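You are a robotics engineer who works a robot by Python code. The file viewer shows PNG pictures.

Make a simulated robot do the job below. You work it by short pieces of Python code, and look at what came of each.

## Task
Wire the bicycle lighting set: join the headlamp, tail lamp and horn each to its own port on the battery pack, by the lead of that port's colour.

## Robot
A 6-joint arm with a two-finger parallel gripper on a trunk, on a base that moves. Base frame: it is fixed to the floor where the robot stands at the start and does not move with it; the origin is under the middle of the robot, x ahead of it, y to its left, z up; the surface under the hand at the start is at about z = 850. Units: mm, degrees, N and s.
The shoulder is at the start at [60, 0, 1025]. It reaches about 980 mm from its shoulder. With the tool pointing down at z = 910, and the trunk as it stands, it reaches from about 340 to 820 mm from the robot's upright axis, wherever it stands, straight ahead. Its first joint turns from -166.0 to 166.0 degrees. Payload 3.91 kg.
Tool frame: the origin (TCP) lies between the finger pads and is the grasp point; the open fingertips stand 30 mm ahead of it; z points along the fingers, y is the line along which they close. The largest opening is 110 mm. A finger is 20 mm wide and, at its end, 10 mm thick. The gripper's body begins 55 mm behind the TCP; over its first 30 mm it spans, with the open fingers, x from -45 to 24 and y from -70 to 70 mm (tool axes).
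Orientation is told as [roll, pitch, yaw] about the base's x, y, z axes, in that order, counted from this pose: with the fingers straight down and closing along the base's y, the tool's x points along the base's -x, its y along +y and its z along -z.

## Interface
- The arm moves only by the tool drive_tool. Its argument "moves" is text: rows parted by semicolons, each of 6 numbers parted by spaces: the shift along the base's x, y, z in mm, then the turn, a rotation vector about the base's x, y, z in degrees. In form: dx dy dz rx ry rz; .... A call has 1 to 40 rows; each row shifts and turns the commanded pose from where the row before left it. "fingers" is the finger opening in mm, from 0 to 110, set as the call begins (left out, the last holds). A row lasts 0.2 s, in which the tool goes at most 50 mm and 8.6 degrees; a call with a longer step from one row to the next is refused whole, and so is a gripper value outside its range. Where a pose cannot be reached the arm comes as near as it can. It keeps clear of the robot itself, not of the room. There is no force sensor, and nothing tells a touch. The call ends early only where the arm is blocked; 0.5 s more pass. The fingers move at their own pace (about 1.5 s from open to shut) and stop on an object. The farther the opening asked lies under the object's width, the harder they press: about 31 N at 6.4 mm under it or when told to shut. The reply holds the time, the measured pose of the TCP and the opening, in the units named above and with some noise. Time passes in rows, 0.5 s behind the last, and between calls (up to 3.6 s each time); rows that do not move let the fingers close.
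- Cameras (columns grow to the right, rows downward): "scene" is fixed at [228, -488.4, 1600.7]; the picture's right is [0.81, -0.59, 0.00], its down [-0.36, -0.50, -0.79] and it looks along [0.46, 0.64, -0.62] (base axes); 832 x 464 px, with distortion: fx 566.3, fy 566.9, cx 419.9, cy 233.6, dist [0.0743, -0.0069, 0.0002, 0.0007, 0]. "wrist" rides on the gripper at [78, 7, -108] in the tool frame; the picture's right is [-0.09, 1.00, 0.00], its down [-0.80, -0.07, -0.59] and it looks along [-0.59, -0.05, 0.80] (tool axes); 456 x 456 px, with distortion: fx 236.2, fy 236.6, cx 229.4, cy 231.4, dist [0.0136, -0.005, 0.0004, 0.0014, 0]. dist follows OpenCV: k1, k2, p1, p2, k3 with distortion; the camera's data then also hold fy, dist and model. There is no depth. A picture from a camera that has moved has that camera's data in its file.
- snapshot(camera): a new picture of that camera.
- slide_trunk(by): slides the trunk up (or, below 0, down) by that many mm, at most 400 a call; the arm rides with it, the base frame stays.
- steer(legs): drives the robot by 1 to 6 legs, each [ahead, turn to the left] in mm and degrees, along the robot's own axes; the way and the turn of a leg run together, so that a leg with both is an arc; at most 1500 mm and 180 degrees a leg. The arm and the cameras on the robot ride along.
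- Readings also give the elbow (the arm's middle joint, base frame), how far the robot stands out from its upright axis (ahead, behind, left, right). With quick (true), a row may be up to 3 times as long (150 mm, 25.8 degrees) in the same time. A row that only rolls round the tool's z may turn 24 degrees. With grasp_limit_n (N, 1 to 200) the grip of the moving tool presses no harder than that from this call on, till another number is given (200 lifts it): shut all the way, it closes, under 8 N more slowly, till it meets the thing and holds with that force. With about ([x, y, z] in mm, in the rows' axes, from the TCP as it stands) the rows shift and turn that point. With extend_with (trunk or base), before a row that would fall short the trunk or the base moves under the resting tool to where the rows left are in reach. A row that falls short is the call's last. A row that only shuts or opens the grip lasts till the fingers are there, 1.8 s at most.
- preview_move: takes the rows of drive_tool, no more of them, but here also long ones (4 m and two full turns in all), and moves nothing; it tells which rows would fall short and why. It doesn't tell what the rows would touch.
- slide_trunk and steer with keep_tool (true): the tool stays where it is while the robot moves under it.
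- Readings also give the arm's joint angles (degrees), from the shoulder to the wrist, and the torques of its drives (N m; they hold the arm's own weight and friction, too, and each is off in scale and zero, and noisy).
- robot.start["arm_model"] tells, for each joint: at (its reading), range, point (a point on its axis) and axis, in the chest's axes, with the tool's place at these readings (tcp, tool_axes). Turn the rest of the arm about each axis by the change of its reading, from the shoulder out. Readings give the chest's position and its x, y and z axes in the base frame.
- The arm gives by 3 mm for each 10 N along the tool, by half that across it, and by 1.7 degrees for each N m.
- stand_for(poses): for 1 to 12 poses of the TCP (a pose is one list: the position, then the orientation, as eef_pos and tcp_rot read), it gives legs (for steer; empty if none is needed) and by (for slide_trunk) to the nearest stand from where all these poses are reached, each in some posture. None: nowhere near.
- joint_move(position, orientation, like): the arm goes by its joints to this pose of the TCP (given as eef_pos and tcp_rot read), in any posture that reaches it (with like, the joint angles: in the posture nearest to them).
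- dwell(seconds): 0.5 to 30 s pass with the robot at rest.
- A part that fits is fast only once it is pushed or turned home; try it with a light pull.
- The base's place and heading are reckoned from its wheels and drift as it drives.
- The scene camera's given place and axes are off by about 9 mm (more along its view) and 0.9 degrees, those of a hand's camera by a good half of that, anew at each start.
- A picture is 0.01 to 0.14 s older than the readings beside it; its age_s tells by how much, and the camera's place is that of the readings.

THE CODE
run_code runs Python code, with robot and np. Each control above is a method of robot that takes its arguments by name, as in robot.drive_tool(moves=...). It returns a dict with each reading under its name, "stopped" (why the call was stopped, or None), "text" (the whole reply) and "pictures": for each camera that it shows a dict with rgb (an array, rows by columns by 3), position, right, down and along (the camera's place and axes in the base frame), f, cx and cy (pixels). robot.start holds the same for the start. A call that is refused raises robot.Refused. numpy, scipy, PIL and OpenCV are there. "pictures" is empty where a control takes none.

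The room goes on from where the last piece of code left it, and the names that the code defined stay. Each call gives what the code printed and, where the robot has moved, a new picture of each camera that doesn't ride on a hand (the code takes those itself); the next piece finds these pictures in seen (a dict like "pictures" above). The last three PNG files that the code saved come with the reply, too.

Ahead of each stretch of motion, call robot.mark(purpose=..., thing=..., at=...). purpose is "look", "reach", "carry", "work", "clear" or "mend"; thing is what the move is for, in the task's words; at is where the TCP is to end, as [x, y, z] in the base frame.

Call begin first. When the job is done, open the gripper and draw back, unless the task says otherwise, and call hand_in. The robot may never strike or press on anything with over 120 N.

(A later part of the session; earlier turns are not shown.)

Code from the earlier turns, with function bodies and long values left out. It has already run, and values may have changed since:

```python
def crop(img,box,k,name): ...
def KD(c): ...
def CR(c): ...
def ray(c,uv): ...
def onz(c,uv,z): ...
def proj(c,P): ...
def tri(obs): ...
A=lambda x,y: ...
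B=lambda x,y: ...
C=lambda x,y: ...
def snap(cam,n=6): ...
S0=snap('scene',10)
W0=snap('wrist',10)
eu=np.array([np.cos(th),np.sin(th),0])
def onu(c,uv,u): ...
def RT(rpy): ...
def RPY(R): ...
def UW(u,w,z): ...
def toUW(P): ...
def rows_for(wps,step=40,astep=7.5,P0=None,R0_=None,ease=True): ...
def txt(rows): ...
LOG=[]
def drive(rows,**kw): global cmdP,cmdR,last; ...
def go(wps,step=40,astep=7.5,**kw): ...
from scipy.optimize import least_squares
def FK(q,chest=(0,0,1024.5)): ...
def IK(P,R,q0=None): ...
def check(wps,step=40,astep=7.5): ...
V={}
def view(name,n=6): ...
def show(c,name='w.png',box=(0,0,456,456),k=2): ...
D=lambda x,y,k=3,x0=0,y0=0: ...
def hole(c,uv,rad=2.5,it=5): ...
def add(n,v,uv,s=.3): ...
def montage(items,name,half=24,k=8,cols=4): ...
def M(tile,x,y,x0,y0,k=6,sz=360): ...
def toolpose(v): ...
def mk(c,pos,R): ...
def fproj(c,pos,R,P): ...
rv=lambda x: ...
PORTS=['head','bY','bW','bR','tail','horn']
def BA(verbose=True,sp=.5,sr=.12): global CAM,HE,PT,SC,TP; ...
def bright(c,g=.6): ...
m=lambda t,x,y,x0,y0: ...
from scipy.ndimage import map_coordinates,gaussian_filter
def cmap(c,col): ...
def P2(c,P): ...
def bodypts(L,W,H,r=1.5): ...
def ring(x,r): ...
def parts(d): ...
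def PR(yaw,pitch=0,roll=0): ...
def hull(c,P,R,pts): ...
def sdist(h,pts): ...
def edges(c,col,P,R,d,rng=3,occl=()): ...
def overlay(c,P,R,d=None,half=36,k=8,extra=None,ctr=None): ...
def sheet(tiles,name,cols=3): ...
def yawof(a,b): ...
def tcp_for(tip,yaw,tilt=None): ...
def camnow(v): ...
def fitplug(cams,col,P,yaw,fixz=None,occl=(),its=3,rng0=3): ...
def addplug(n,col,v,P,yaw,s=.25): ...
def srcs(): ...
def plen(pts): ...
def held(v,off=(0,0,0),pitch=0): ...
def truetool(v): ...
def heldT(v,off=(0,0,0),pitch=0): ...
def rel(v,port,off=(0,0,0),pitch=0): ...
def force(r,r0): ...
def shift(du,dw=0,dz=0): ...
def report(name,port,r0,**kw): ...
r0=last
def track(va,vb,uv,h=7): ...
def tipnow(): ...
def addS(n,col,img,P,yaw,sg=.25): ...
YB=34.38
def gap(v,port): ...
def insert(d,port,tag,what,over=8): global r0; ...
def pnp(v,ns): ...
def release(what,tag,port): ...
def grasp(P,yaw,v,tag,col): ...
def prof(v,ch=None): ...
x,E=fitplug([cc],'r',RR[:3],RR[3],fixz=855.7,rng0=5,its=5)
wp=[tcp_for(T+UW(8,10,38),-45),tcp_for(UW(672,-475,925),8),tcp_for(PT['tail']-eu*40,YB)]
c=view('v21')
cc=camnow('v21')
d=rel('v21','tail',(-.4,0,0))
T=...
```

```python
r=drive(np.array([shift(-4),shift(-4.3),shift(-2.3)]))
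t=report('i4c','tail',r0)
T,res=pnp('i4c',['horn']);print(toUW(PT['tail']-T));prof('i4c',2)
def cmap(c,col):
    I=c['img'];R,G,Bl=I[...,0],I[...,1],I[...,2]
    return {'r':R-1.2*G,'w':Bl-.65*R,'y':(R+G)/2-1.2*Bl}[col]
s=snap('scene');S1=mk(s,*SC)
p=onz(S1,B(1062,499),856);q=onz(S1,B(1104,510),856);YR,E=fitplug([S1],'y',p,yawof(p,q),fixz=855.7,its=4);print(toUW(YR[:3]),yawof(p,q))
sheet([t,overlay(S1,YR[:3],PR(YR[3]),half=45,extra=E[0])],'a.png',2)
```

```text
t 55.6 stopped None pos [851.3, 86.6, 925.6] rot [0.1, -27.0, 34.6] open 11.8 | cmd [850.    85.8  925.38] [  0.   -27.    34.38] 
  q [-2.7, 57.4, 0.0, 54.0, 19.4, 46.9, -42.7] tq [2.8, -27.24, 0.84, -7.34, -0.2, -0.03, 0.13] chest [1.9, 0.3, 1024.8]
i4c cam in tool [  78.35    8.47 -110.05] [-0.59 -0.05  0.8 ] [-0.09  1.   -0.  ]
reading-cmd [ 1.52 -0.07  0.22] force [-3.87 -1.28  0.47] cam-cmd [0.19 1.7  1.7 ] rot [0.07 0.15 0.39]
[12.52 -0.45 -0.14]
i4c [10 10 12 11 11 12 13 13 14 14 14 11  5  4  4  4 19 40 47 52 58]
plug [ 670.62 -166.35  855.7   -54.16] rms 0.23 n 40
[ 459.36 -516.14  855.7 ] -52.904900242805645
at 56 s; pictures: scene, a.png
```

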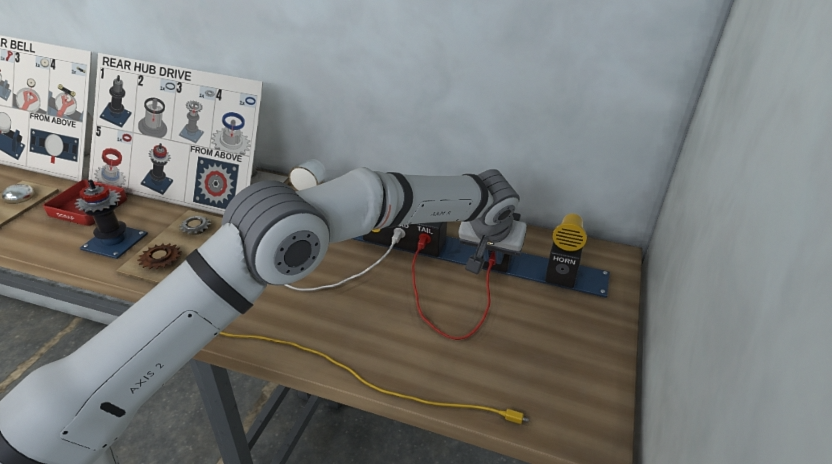

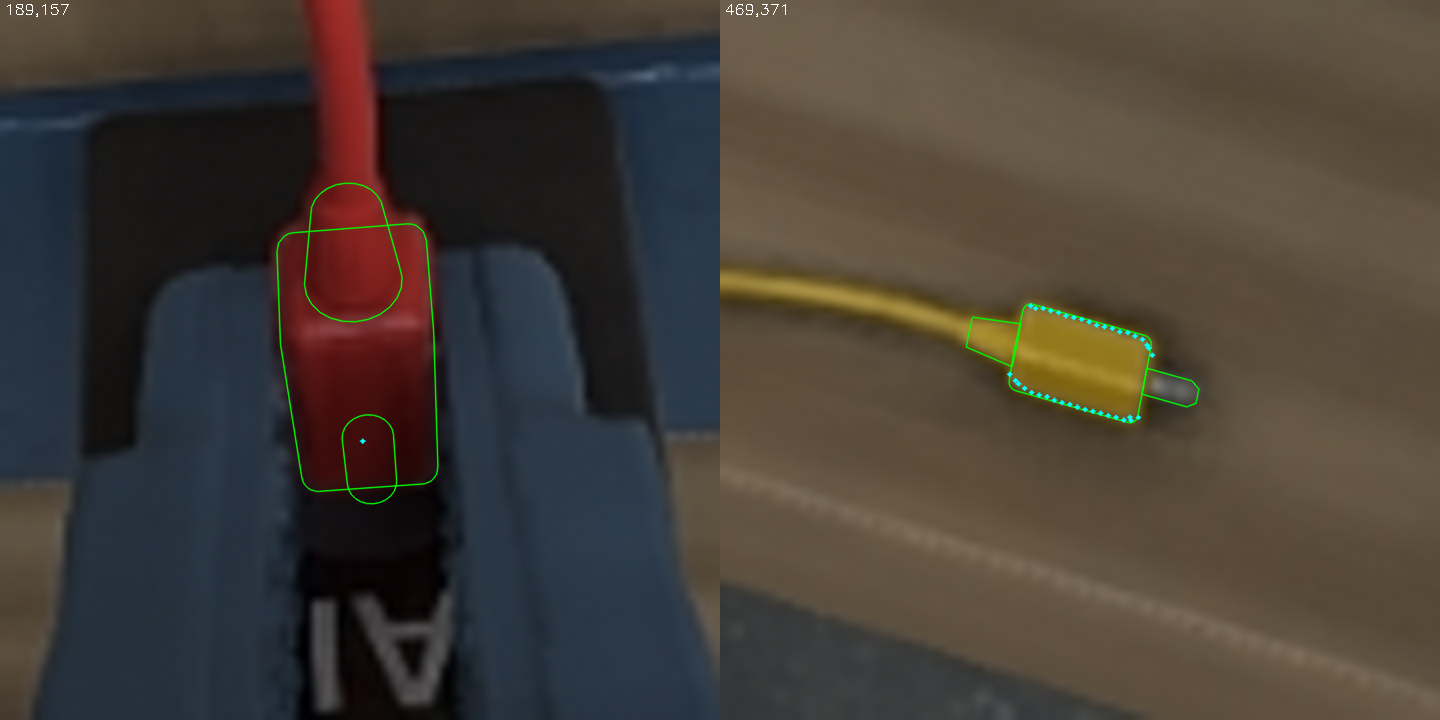

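```python
t1=release('red plug in the tail lamp','v22','tail')
wp=[tcp_for(UW(595,-470,945),-12),tcp_for(YR[:3]+[0,0,32],-53.8)]
check(wp,40)
robot.mark(purpose='reach',thing='yellow lead, right plug',at=list(map(float,tcp_for(YR[:3],YR[3])[0])))
r=go(wp,step=40)
c=view('v23');cc=camnow('v23')
x,E=fitplug([cc],'y',YR[:3],YR[3],fixz=855.7,rng0=5,its=5)
x2,_=fitplug([cc,S1],'y',x[:3],x[3])
sheet([t1,overlay(cc,x[:3],PR(x[3]),half=45,extra=E[0])],'a.png',2);show(c,k=3,box=(0,0,456,300))
```

```text
t 56.2 stopped None pos [850.7, 85.6, 924.6] rot [0.2, -27.1, 34.7] open 27.7 | cmd [850.    85.8  925.38] [  0.   -27.    34.38] 
  q [-2.5, 57.3, 0.0, 54.4, 19.6, 46.6, -43.0] tq [0.48, -27.92, 0.92, -8.24, 0.18, -0.28, 0.15] chest [1.8, 0.2, 1024.7]
t 57.3 stopped None pos [830.3, 72.5, 965.5] rot [0.2, -27.1, 34.7] open 27.7 | cmd [831.85  73.37 967.38] [ -0.   -27.    34.38] 
  q [-1.6, 51.3, 0.0, 59.4, 19.7, 47.8, -43.7] tq [-0.14, -26.5, 0.83, -7.94, 0.38, -0.41, 0.05] chest [1.7, 0.1, 1024.7]
v22 cam in tool [  76.2     7.87 -109.63] [-0.59 -0.05  0.8 ] [-0.09  1.    0.  ]
rows 12 min q6 29.6 max step [ 1.22  3.55  0.    6.52  6.62  4.72 12.25] end [  8.34  35.42   0.    98.96 -38.01  31.71  75.77] err 0.0
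t 60.1 stopped None pos [663.7, -155.9, 914.0] rot [-0.1, -27.3, -53.6] open 27.7 | cmd [ 662.58 -155.36  914.43] [  0.  -27.  -53.8] 
  q [8.4, 35.4, 0.0, 99.1, -38.5, 31.5, 76.0] tq [0.06, -21.17, 0.75, -6.9, -0.33, -0.01, 0.05] chest [1.7, 0.1, 1024.8]
v23 cam in tool [  80.14    4.57 -110.13] [-0.59 -0.05  0.81] [-0.09  1.   -0.  ]
plug [ 671.7  -166.48  855.7   -55.72] rms 0.26 n 77
plug [ 672.07 -167.03  854.88  -55.78] rms 0.32 n 115
at 60 s; pictures: scene, a.png, w.png
```

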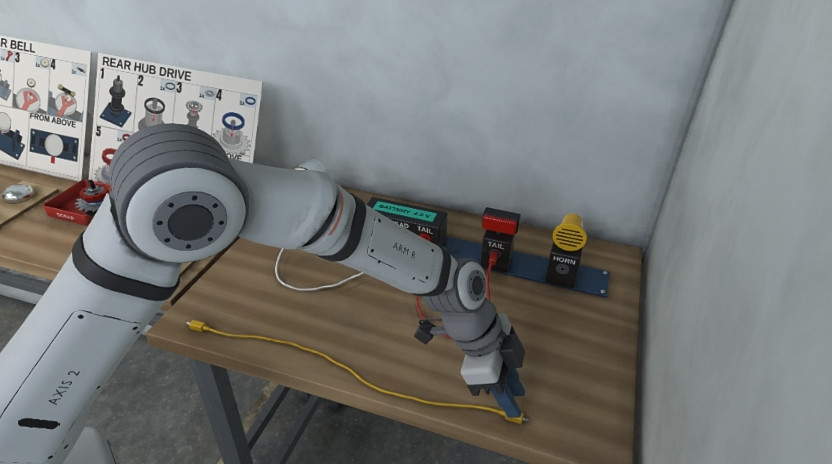

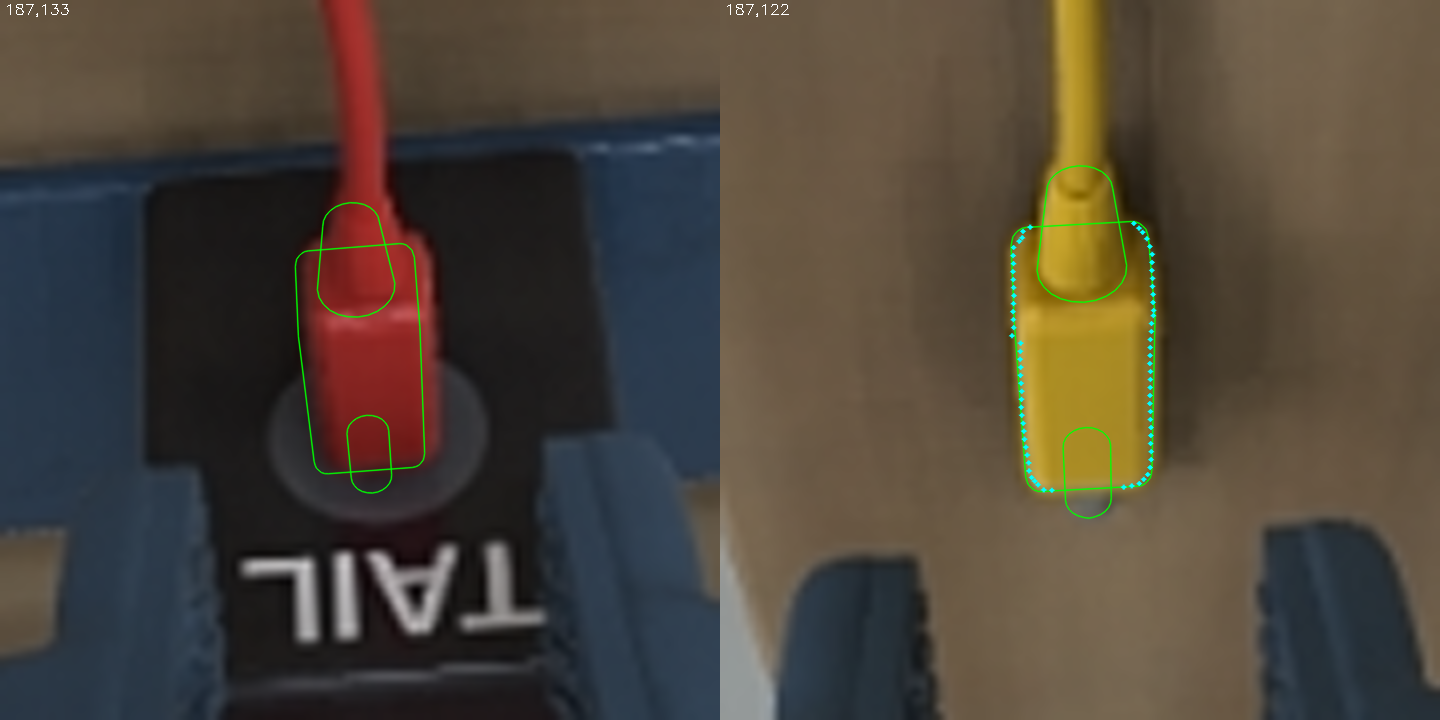

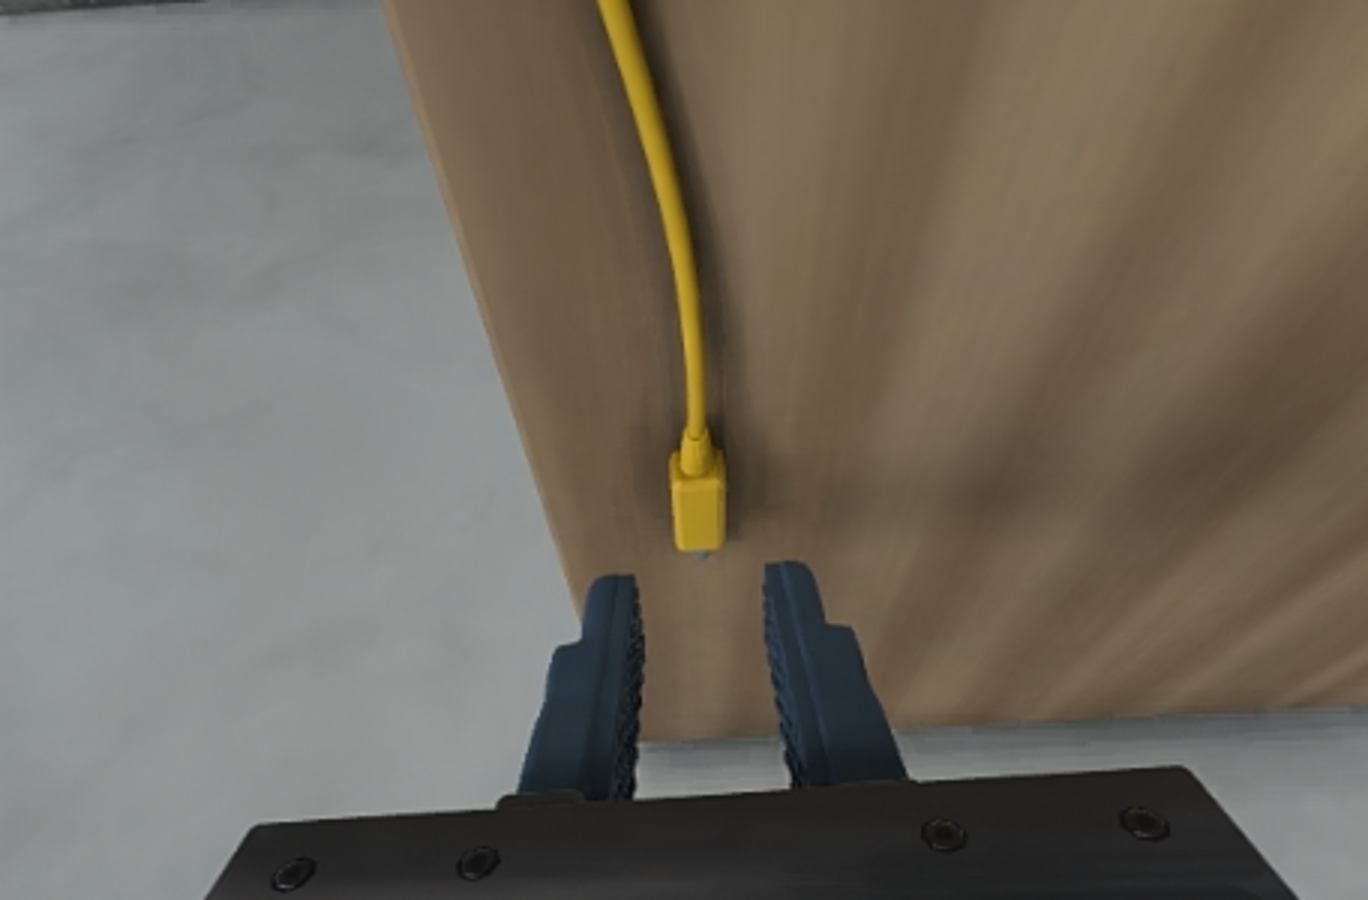

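```python
grasp(x[:3],-55.0,'v23','g5','y')
```

```text
t 61.3 stopped None pos [662.9, -154.2, 882.2] rot [-0.3, -27.3, -54.4] open 27.7 | cmd [ 663.32 -155.06  882.54] [  0. -27. -55.] 
  q [8.1, 38.5, 0.0, 99.4, -42.6, 29.5, 81.7] tq [0.43, -21.08, 0.94, -6.31, -0.33, -0.15, 0.13] chest [1.7, 0.1, 1024.7]
g5o cam in tool [  77.59    5.86 -108.61] [-0.59 -0.05  0.8 ] [-0.09  1.    0.  ]
plug [ 671.49 -166.74  855.7   -55.1 ] rms 0.22 n 77
plug in hand before closing [ 0.95 -0.09 -0.02]
t 62.0 stopped None pos [663.2, -154.1, 881.8] rot [-0.2, -27.2, -55.0] open 12.0 | cmd [ 663.32 -155.06  882.54] [  0. -27. -55.] 
  q [8.1, 38.7, 0.0, 99.2, -42.6, 29.8, 82.2] tq [0.31, -21.46, 0.94, -6.44, -0.27, -0.05, 0.14] chest [1.7, 0.1, 1024.7]
g5c cam in tool [  78.53    5.69 -109.53] [-0.59 -0.05  0.81] [-0.09  1.   -0.  ]
at 62 s; pictures: scene, a.png
```

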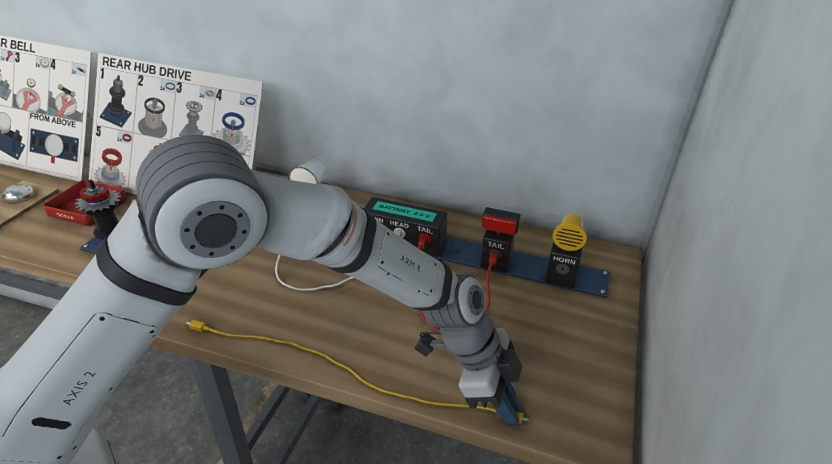

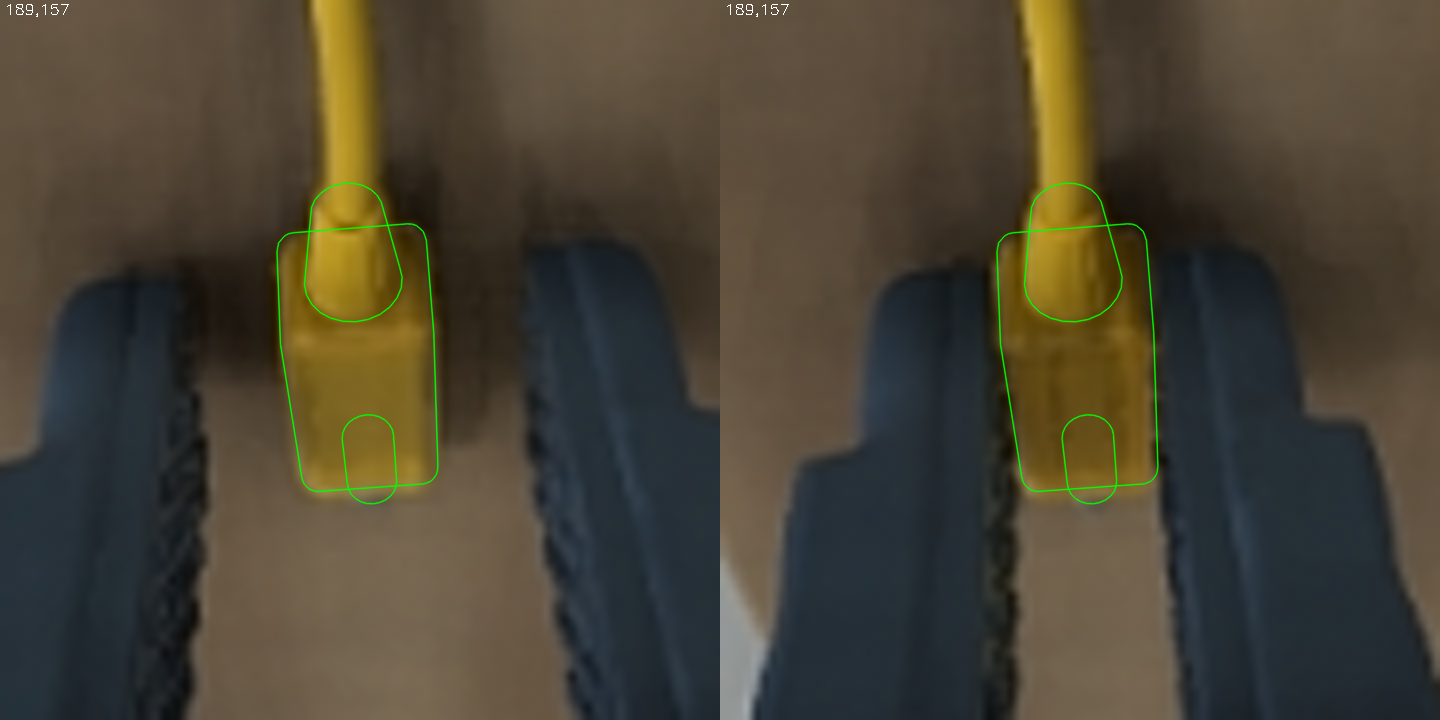

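```python
T=tipnow()
P,rpy=tcp_for(PT['horn']-eu*4,YB)
print(robot.preview_move(moves=txt(rows_for([tcp_for(T+UW(10,0,40),-50),(P,rpy)])))['text'])
for dx in(0,40,60,80,100):
    q,e=IK(P-[dx,0,0],RT(rpy),[5,60,0,45,20,50,-50]);print(dx,q,round(e,1))
c0=CAM['v0']
for z in(0,100,200,300): print('base edge z',z,[onz(c0,C(*p),z).round() for p in[(228,10),(245,55),(290,82),(380,80),(460,62),(495,15)]])
print('leg in wrist',[toUW(onz(c0,C(*p),0)).round() for p in[(540,120),(545,107),(548,135)]],onz(c0,C(540,120),0))
print('leg2 in wrist',toUW(onz(c0,C(328,322),0)).round())
show(W0,'a.png',(80,0,380,200),4);crop(S0['rgb'],(0,330,400,464),3,'b.png')
```

```text
would fall short: row 14, 15 (row 14: the arm is stretched; short by 10.0 mm and 2.0 degrees; no clear posture reaches the last pose from here; it does with the base 100.0 mm ahead and 0.0 to the left; it does with the tool turned by [-4.0, -28.0, -10.0] degrees about the base axes; with extend_with the robot looks for a place from which the rows are in reach)
0 [  4.81  78.96  -0.    11.22  18.01  65.14 -42.58] 20.5
40 [  5.16  69.1   -0.    30.47  19.41  60.44 -46.2 ] 0.0
60 [  5.3   62.63   0.    43.62  20.93  54.22 -49.08] 0.0
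80 [  5.45  58.02  -0.    52.86  22.32  49.96 -51.42] 0.0
100 [  5.61  54.21  -0.    60.46  23.7   46.53 -53.58] 0.0
base edge z 0 [array([ 133., -290.,    0.]), array([ 200., -280.,   -0.]), array([ 250., -201.,    0.]), array([262., -11.,   0.]), array([247., 159.,   0.]), array([182., 233.,   0.])]
base edge z 100 [array([ 148., -256.,  100.]), array([ 210., -247.,  100.]), array([ 256., -174.,  100.]), array([267.,   1., 100.]), array([253., 157., 100.]), array([193., 226., 100.])]
base edge z 200 [array([ 162., -223.,  200.]), array([ 220., -214.,  200.]), array([ 261., -147.,  200.]), array([271.,  13., 200.]), array([259., 156., 200.]), array([204., 219., 200.])]
base edge z 300 [array([ 177., -189.,  300.]), array([ 229., -181.,  300.]), array([ 267., -121.,  300.]), array([276.,  24., 300.]), array([265., 155., 300.]), array([215., 212., 300.])]
leg in wrist [array([479.,  67.,   0.]), array([467.,  88.,   0.]), array([513.,  66.,   0.])] [357.36 326.26   0.  ]
leg2 in wrist [ 488. -634.    0.]
at 62 s; pictures: scene, a.png, b.png
```

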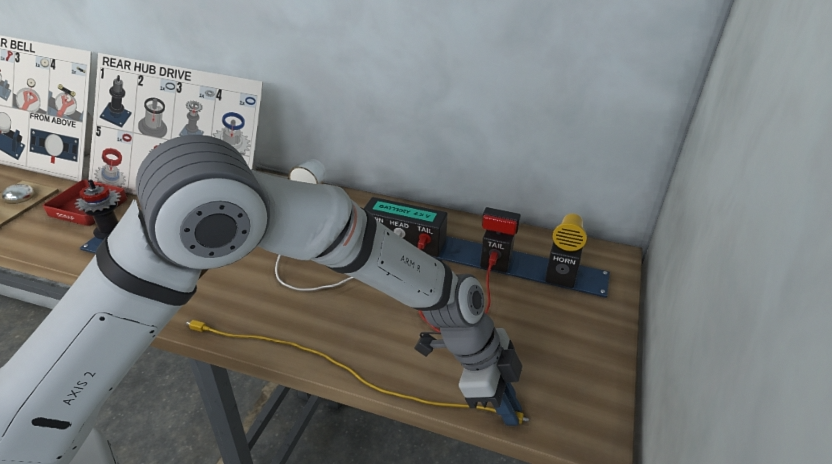

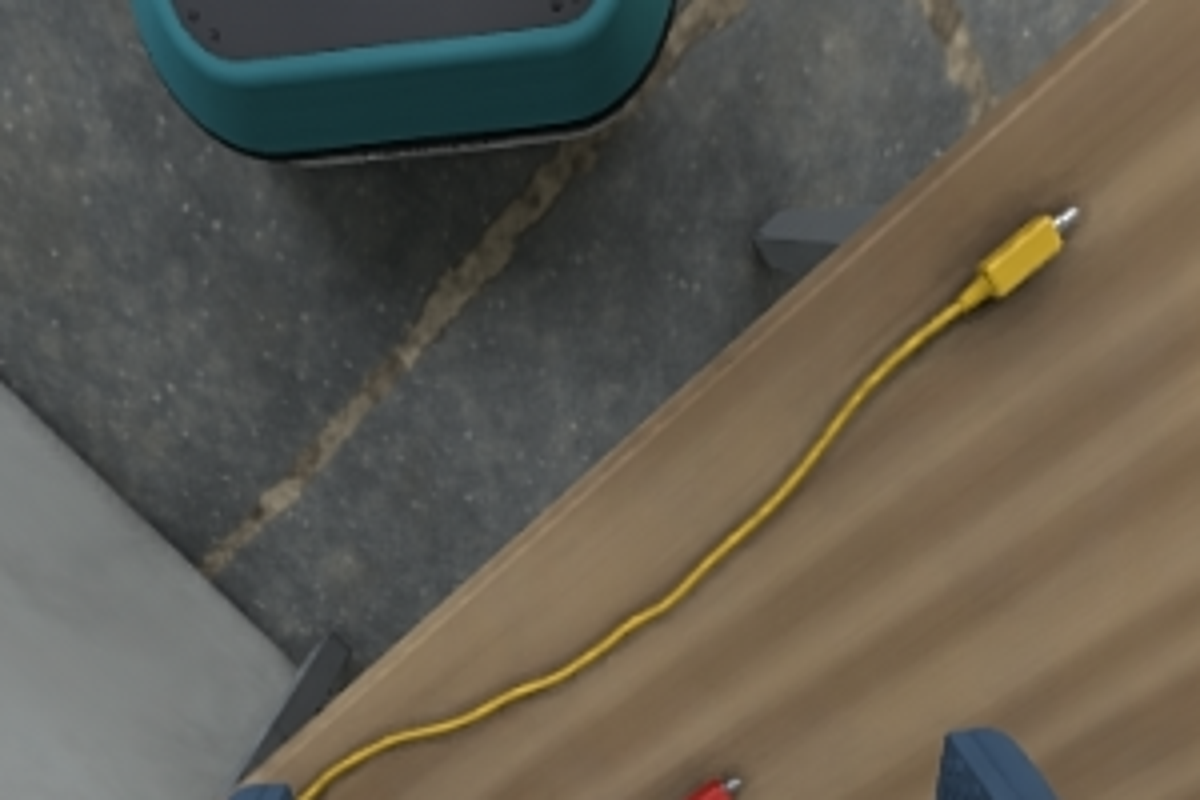

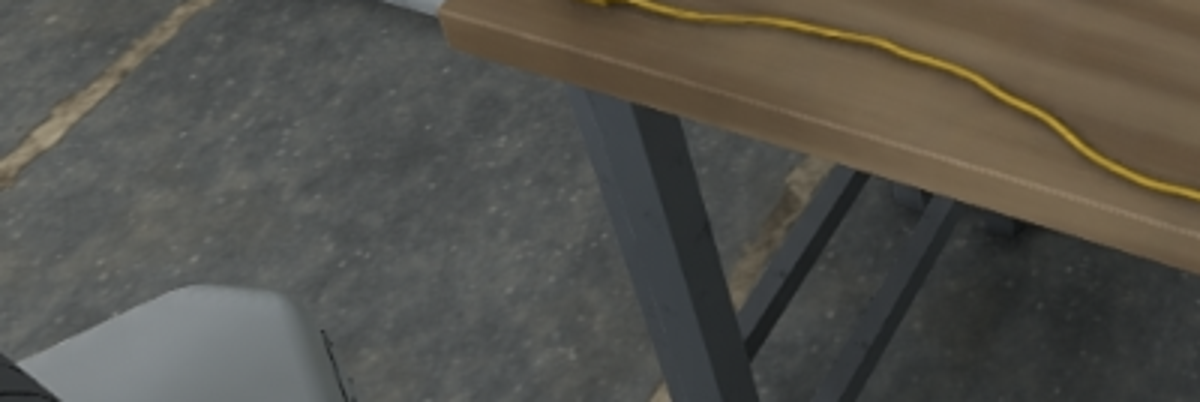

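```python
robot.mark(purpose='carry',thing='yellow lead to the horn',at=list(map(float,tcp_for(PT['horn']-eu*42,YB)[0])))
wp=[tcp_for(T+UW(6,4,35),-51),tcp_for(T+UW(40,18,85),-35)]
check(wp,30)
r=go(wp,step=30);before=r
r=robot.steer(legs=[[90,0]]);print(r['text'])
print(before['robot x, y, heading'])
```

```text
rows 4 min q6 29.8 max step [ 0.51  3.02  0.    0.88  6.14  0.65 13.16] end [  7.04  30.7    0.    97.52 -25.22  29.97  47.5 ] err 0.0
t 63.2 stopped None pos [683.2, -122.7, 966.1] rot [0.0, -26.9, -34.9] open 12.0 | cmd [ 682.81 -120.95  967.54] [  0. -27. -35.] 
  q [7.2, 30.8, 0.0, 97.4, -24.9, 29.8, 47.0] tq [0.66, -20.22, 0.84, -7.21, -0.15, -0.41, 0.08] chest [1.7, 0.1, 1024.7]
time_s: 64.8
eef_pos: [773.7, -122.2, 967.5]
tcp_rot: [0.2, -27.0, -35.0]
opening: 11.9
joint angles: [7.2, 30.8, 0.0, 97.5, -25.0, 29.7, 47.2]
joint torques: [0.26, -20.19, 0.92, -7.2, -0.15, -0.43, 0.08]
elbow: [385.2, -28.7, 1347.0]
trunk travel left (down, up): [-450.0, 160.0]
robot x, y, heading: [88.7, -4.8, -0.0]
stands out: [712.0, 260.0, 263.0, 263.0]
chest position: [90.6, -0.4, 1025.0]
chest axes: [[1.0, -0.0002, 0.0001], [0.0002, 1.0, 0.0], [-0.0001, 0.0, 1.0]]
[1.4, -3.5, 0.1]
at 65 s; pictures: scene
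```

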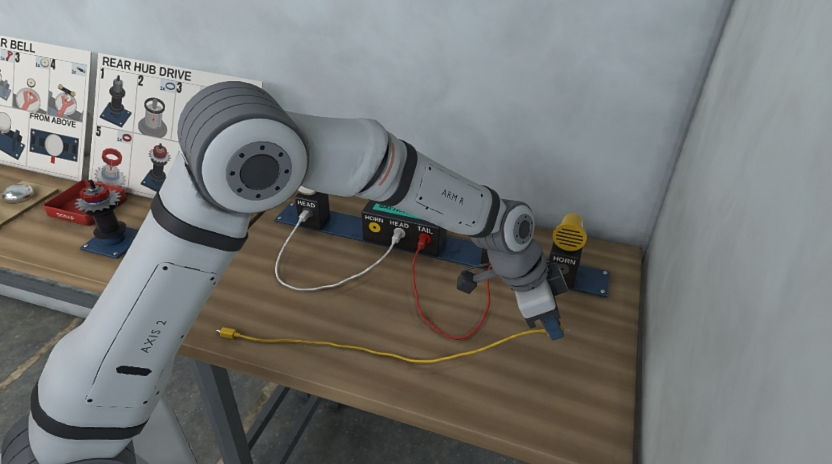

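```python
last=r;LOG.append((r,None,None))
cmdP=np.array([772.8,-121.8,967.4])
_FK=FK
def FK(q,chest=(90.3,0,1024.5)): return _FK(q,chest)
wp=[tcp_for(UW(670,-542,930),10),tcp_for(PT['horn']-eu*43-[0,0,.2],YB)]
check(wp,30)
r=go(wp,step=30)
c=view('v24');cc=camnow('v24');show(c,k=3,box=(0,0,456,300))
sheet([overlay(cc,*held('v24',(.5,0,.2)),extra=[P2(cc,PT['horn'])],half=45,k=10)],'a.png',1)
```

```text
rows 10 min q6 26.3 max step [ 0.26  4.28  0.    6.19  8.09  4.36 14.32] end [  7.64  50.89   0.    67.05  25.78  44.32 -57.83] err 0.0
t 67.3 stopped None pos [898.9, -39.8, 925.0] rot [0.3, -26.9, 34.4] open 11.9 | cmd [899.78 -37.83 925.09] [ -0.   -27.    34.38] 
  q [7.7, 51.0, 0.0, 66.9, 25.9, 44.6, -58.0] tq [0.28, -26.36, 0.77, -7.72, 0.41, -0.33, 0.15] chest [90.3, -0.3, 1025.0]
v24 cam in tool [  78.42   10.36 -107.8 ] [-0.59 -0.05  0.8 ] [-0.09  1.    0.  ]
at 67 s; pictures: scene, w.png, a.png
```

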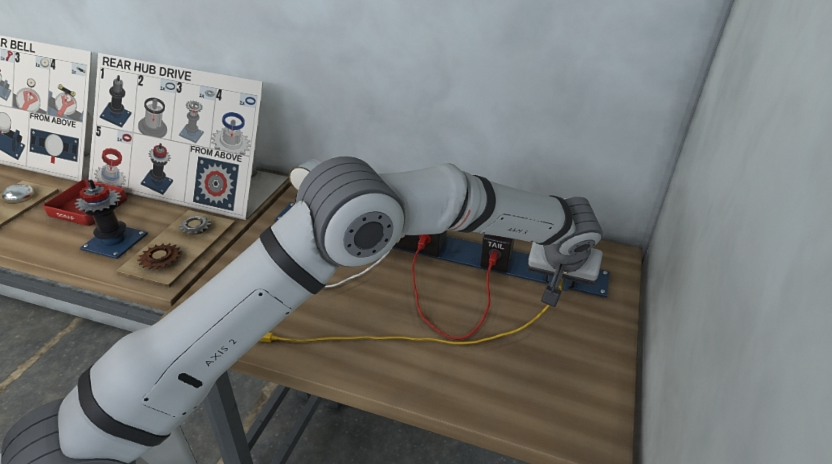

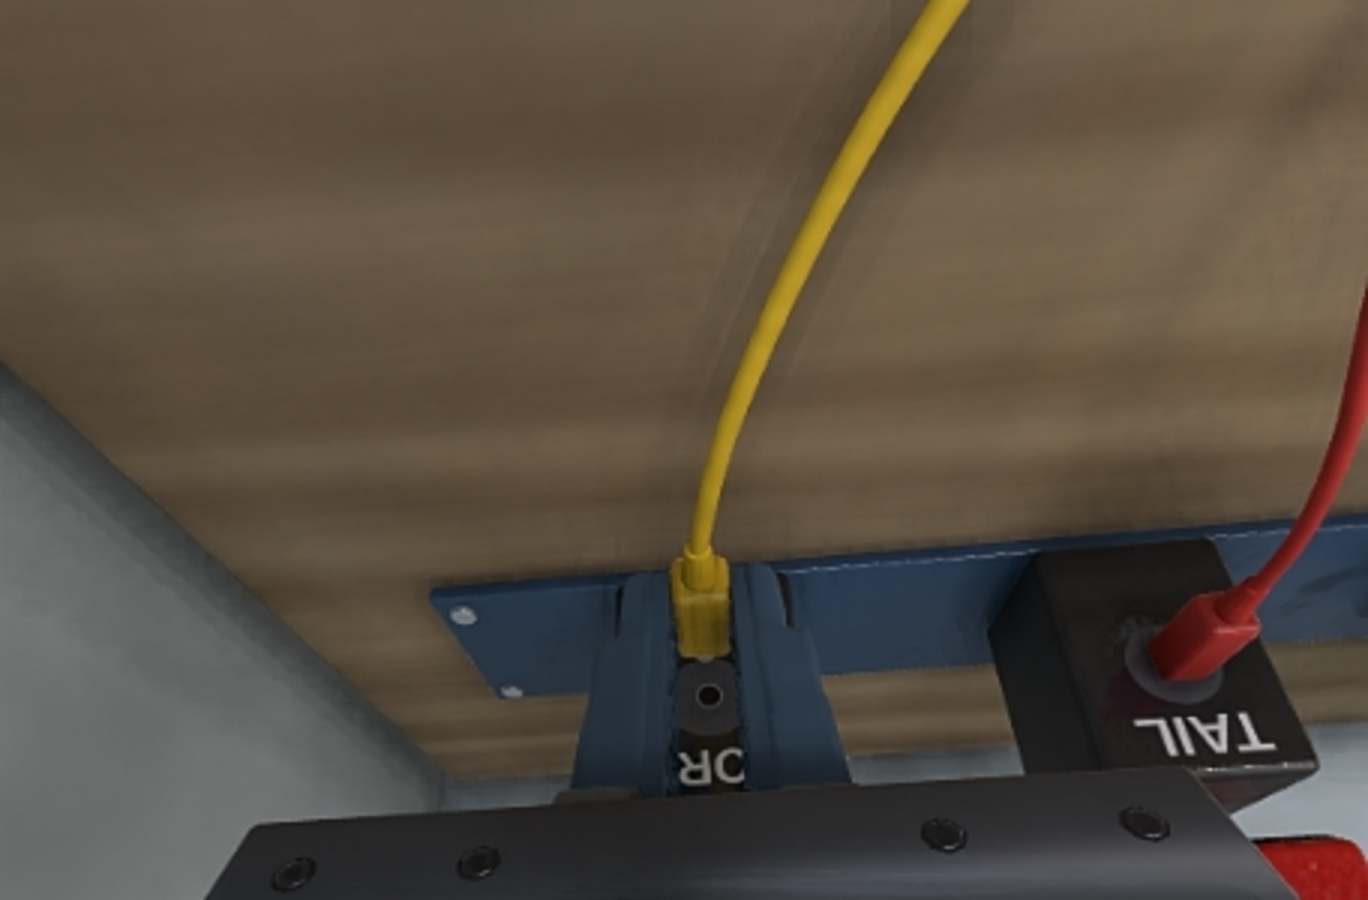

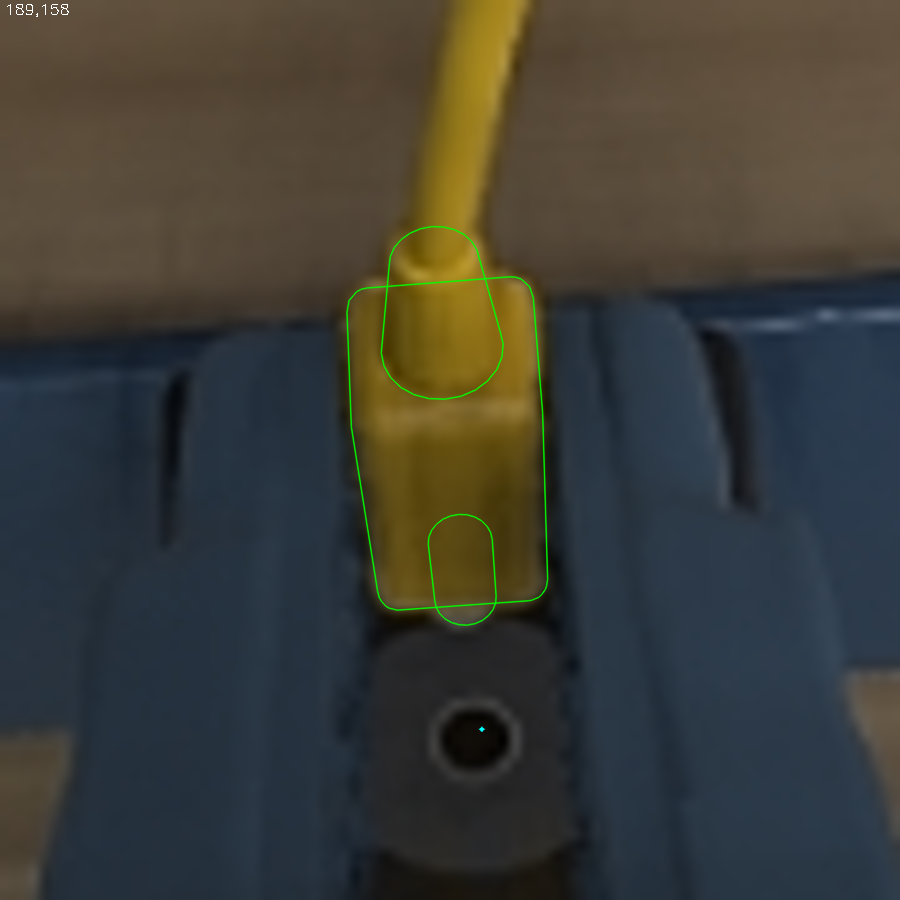

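```python
def blob(c,uv,rad=4,it=5):
    g=c['img'][...,0];x,y=uv;yy,xx=np.mgrid[:g.shape[0],:g.shape[1]]
    for i in range(it):
        d=np.hypot(xx-x,yy-y);m=d<=rad;bg=np.median(g[(d>rad)&(d<=rad*1.3)]);w=np.clip(g-bg-10,0,45)*m
        x,y=(w*xx).sum()/w.sum(),(w*yy).sum()/w.sum()
    return np.array([x,y])
sc3=tri([(CAM['S'],blob(S0,A(1371,605),3)),(CAM['v21'],blob(V['v21'],D(83,635),7))]);print('sc3',toUW(sc3[0]),sc3[1])
sc3p=onz(CAM['v21'],blob(V['v21'],D(83,635),7),856.5);print(toUW(sc3p))
def locate(v,obs,sxy=4):
    c=V[v];P0,Rg=toolpose(v)
    def f(x):
        R=rv(x[3:])@Rg;P=P0+x[:3]
        return np.r_[np.concatenate([(fproj(c,P+R@HE[0],R@HE[1],Q)-uv)/s for Q,uv,s in obs]),x[:2]/sxy,x[2]/.35,x[3:]/[.07,.07,.2]]
    s=least_squares(f,np.zeros(6));R=rv(s.x[3:])@Rg;P=P0+s.x[:3];print('shift',toUW(s.x[:3]),s.x[3:],'res',s.fun[:-6])
    CAM[v]=mk(c,P+R@HE[0],R@HE[1])
h=np.array(hole(V['v24'],D(709,695),4.4))
locate('v24',[(PT['horn'],h,.15)]);rel('v24','horn',(.5,0,.2))
locate('v24',[(PT['horn'],h,.15),(sc3p,blob(V['v24'],D(463,616),6),.6)]);d=rel('v24','horn',(.5,0,.2))
# plate edge check in several views
def plateedge(v,cols):
    out=[]
    for x in cols:
        I=V[v]['img'][150:215,x-1:x+2].mean(1);f=I[:,0]-I[:,2];g=-np.gradient(gaussian_filter(f,.7));j=g.argmax();j=j+.5*(g[j-1]-g[j+1])/(g[j-1]-2*g[j]+g[j+1])
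        out.append(toUW(onz(CAM[v],(x,150+j),850))[:2])
    return np.round(out,1).tolist()
for v in('v15','v18','v21','v24'): print(v,plateedge(v,[160,190,290,330,420]))
```

```text
sc3 [ 789.16 -620.14  858.81] [1.54, 1.54]
[ 795.27 -625.54  856.5 ]
shift [-1.82  0.64 -0.03] [-0.  0.  0.] res [ 0.   -0.03]
port from plug centre (u,w,z) [45.28 -0.22  0.09] plug rpy [ 0.24  0.08 34.48] true-cmd [-2.74  0.08 -0.07]
shift [-2.47  0.5   0.36] [-0.05 -0.08  0.07] res [ 0.88 -0.88 -4.08  5.77]
port from plug centre (u,w,z) [45.91 -0.05 -0.3 ] plug rpy [ 0.16  0.05 34.55] true-cmd [-3.39 -0.07  0.31]
v15 [[780.5, -281.6], [780.3, -252.1], [780.4, -156.4], [780.4, -119.3], [780.3, -38.3]]
v18 [[780.8, -336.7], [780.6, -307.1], [780.4, -210.9], [780.1, -173.7], [780.3, -92.2]]
v21 [[781.4, -481.1], [781.1, -451.6], [781.1, -355.6], [780.8, -318.4], [780.6, -236.9]]
v24 [[781.1, -612.6], [781.1, -582.6], [780.5, -484.7], [780.6, -446.6], [829.2, -332.8]]
at 67 s; pictures: none, as the robot has not moved
```

```python
locate('v24',[(PT['horn'],h,.15)]);d=rel('v24','horn',(.5,0,.2))
cmdP=cmdP+(truetool('v24')[0]-V['v24']['cmd'][0])*[1,1,0]
insert(d,'horn','i5','push yellow plug into the horn port')
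for v in('i5a','i5b'):
    if v in V: prof(v,2);prof(v,0)
```

```text
shift [-1.82  0.64 -0.03] [-0.  0.  0.] res [ 0.   -0.03]
port from plug centre (u,w,z) [45.28 -0.22  0.09] plug rpy [ 0.24  0.08 34.48] true-cmd [-2.74  0.08 -0.07]
t 68.8 stopped None pos [923.8, -22.8, 925.4] rot [0.5, -26.3, 34.5] open 11.9 | cmd [923.61 -21.68 925.19] [ -0.   -27.    34.38] 
  q [6.1, 55.2, 0.0, 58.4, 23.1, 48.5, -53.3] tq [-1.63, -27.5, 0.89, -10.44, 1.23, -2.06, 0.13] chest [89.8, 0.6, 1024.8]
i5a cam in tool [  79.06    8.91 -109.16] [-0.59 -0.05  0.8 ] [-0.09  1.    0.  ]
reading-cmd [-0.48 -1.03  0.21] force [ 8.83 -3.19 -0.11] cam-cmd [-1.84  0.83  1.01] rot [0.01 0.74 0.34]
i5a port-tip by cam [16.    1.2   0.64] by reading [14.97  0.89  0.03]
t 69.8 stopped None pos [925.3, -21.3, 926.7] rot [0.6, -25.7, 34.4] open 11.9 | cmd [931.45 -16.32 925.19] [ -0.   -27.    34.38] 
  q [5.8, 56.2, 0.0, 56.3, 22.1, 50.0, -52.0] tq [-9.3, -28.62, 0.82, -14.7, 3.21, -4.36, 0.23] chest [88.2, -0.2, 1025.2]
i5b cam in tool [  77.6     8.25 -107.18] [-0.59 -0.05  0.8 ] [-0.09  1.   -0.  ]
reading-cmd [-7.89 -0.64  1.51] force [25.95 -3.67 -0.51] cam-cmd [-7.1   0.68  1.1 ] rot [-0.17  1.37  0.26]
i5b port-tip by cam [12.06  1.27  0.69] by reading [13.18  0.42 -1.12]
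i5a [ 8  9 14 24  5  6 12 14 13 14 15 17 18 17  6  5  5  6  5  8 15]
i5a [66 65 67 64 25 12 13 15 16 17 20 22 24 25 16 17 17 18 17 20 27]
i5b [ 9 10 13 20  6  9 14 14 14 16 15 16 10  4  5  5  5  6 13 15 21]
i5b [67 67 65 59 28 18 18 18 19 21 21 23 19 15 16 16 17 18 24 26 31]
at 70 s; pictures: scene, a.png
```

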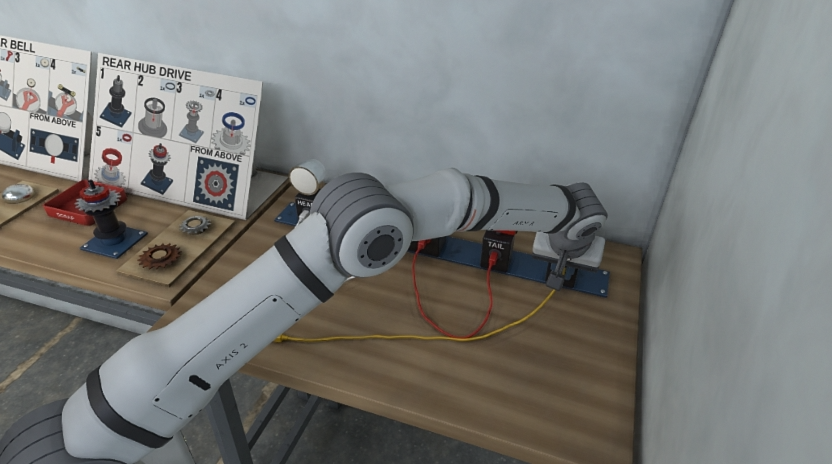

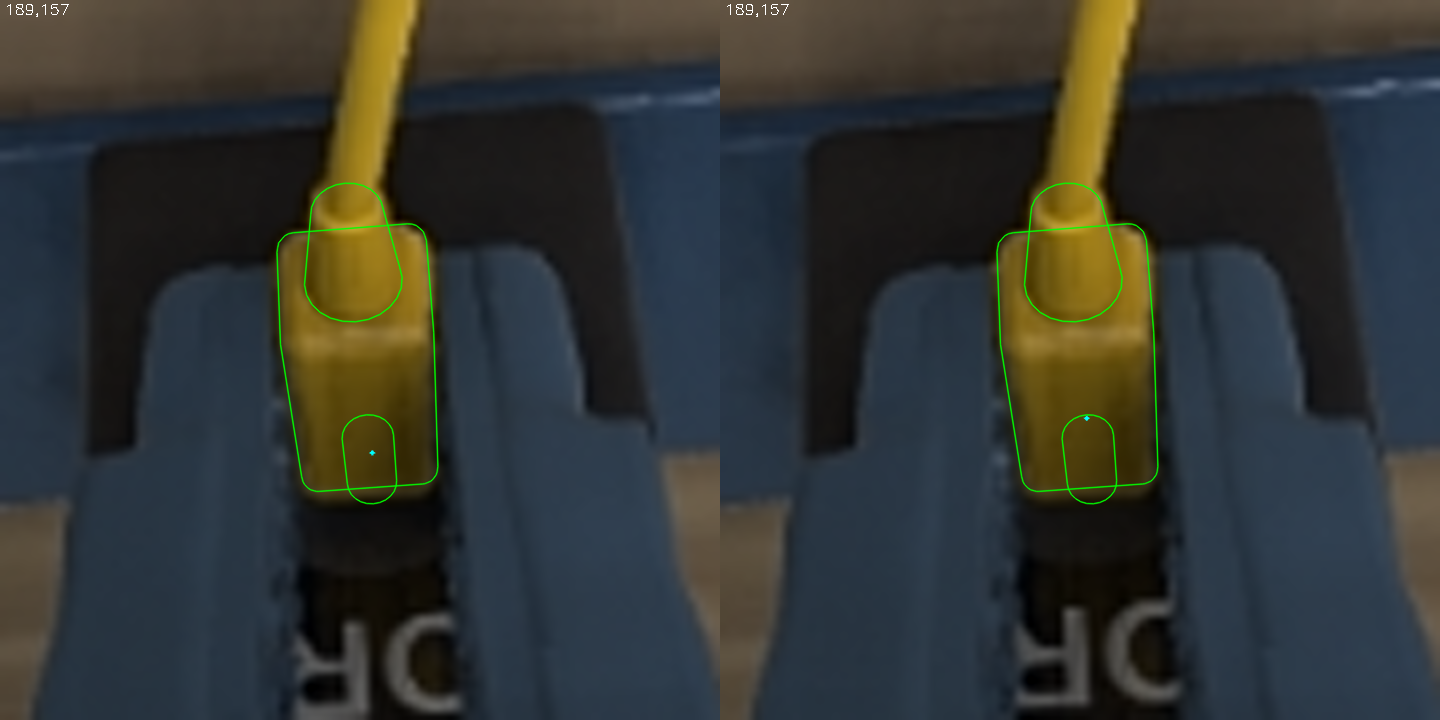

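```python
r=drive(np.array([shift(-4.5),shift(-4.7),shift(-2.4)]))
t=report('i5c','horn',r0);gap('i5c','horn');prof('i5c',2);prof('i5c',0)
s=snap('scene');S1=mk(s,*SC);crop(s['rgb'],(230,280,520,400),5,'b.png')
sheet([t],'a.png',1)
```

```text
t 70.7 stopped None pos [925.7, -21.5, 926.1] rot [0.3, -26.8, 34.4] open 11.9 | cmd [921.88 -22.87 925.19] [ -0.   -27.    34.38] 
  q [6.1, 54.9, 0.0, 59.0, 23.7, 47.7, -53.7] tq [1.75, -26.68, 0.99, -7.75, 0.12, -0.26, 0.13] chest [90.1, -0.4, 1024.5]
i5c cam in tool [  78.42    9.79 -108.91] [-0.59 -0.05  0.8 ] [-0.09  1.    0.  ]
reading-cmd [ 3.93 -1.03  0.91] force [-2.04 -0.82  0.71] cam-cmd [3.1  1.63 1.5 ] rot [0.04 0.3  0.13]
i5c port-tip by cam [12.99  0.55  0.06] by reading [12.49  1.04 -0.75]
i5c [ 7  8 12 18  5  8 12 13 13 14 14 15 10  4  4  4  4  5  9 12 16]
i5c [62 61 61 55 26 17 17 16 17 19 19 21 18 14 15 15 16 17 20 22 25]
at 71 s; pictures: scene, b.png, a.png
```

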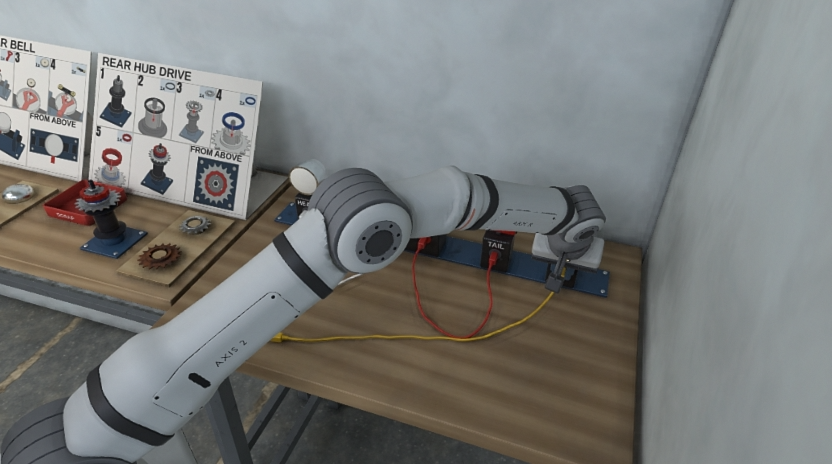

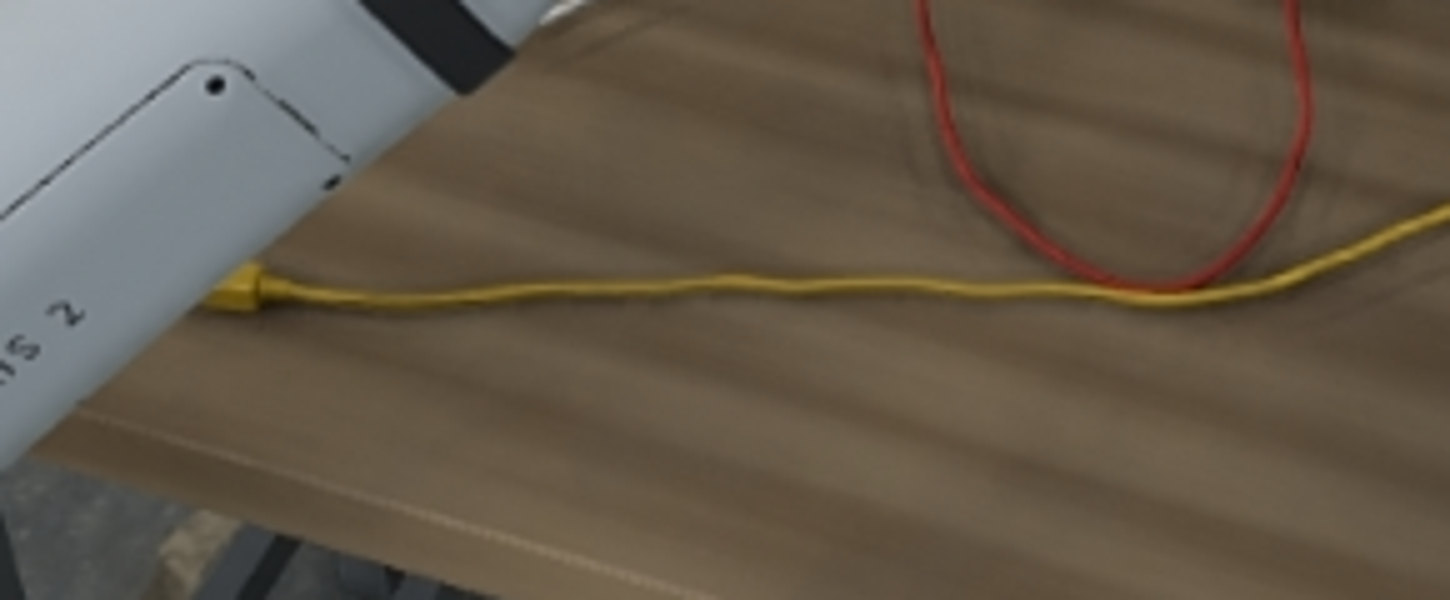

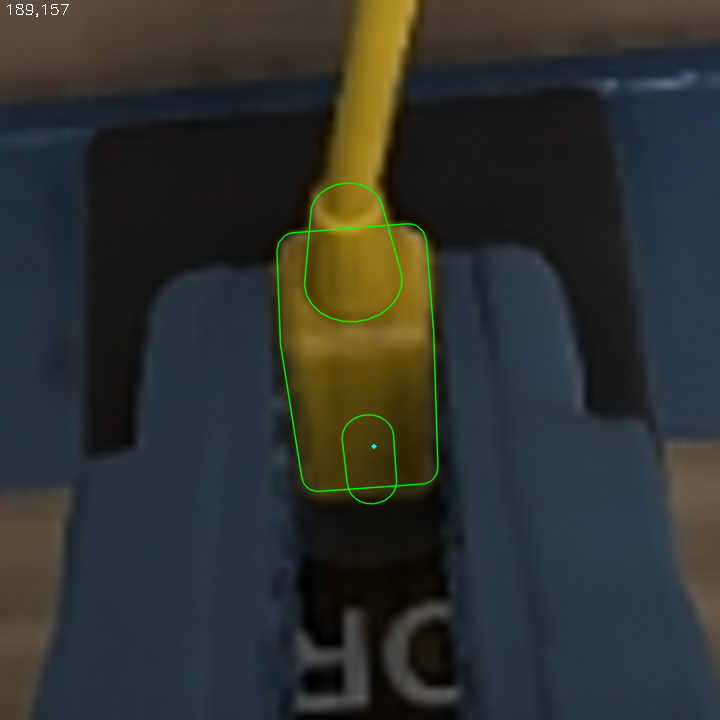

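```python
t1=release('yellow plug in the horn','v25','horn')
off=np.mean([np.array(l[0]['eef_pos'])-l[1] for l in LOG[-2:]],0);print('offset',off)
cmdP=cmdP+off*[1,1,0]
s=snap('scene');S1=mk(s,*SC);crop(s['rgb'],(240,310,330,365),12,'b.png');sheet([t1],'a.png',1)
F=lambda x,y:(230+(x+.5)/5-.5,280+(y+.5)/5-.5)
rear=onz(S1,F(257,287),855.7);b=onz(S1,F(300,295),854.5);print(rear,toUW(rear),yawof(b,rear))
```

```text
t 71.4 stopped None pos [926.2, -21.3, 924.3] rot [0.3, -26.8, 34.4] open 27.6 | cmd [921.88 -22.87 925.19] [ -0.   -27.    34.38] 
  q [6.1, 54.9, 0.0, 59.1, 23.8, 47.6, -53.9] tq [0.24, -27.6, 0.95, -7.97, 0.25, -0.28, 0.14] chest [89.9, -0.5, 1024.5]
t 72.3 stopped None pos [906.3, -34.3, 967.6] rot [0.2, -26.8, 34.4] open 27.6 | cmd [903.73 -35.3  967.19] [  0.   -27.    34.38] 
  q [7.3, 49.6, 0.0, 62.7, 23.6, 49.5, -54.3] tq [0.16, -25.84, 0.87, -8.46, 0.25, -0.19, 0.15] chest [90.0, -0.4, 1024.5]
v25 cam in tool [  78.31    9.46 -109.1 ] [-0.59 -0.05  0.8 ] [-0.09  1.    0.  ]
offset [ 3.45  1.28 -0.24]
[453.92 186.69 855.7 ] [ 480.01 -102.41  855.7 ] 133.9515077562987
at 72 s; pictures: scene, b.png, a.png
```

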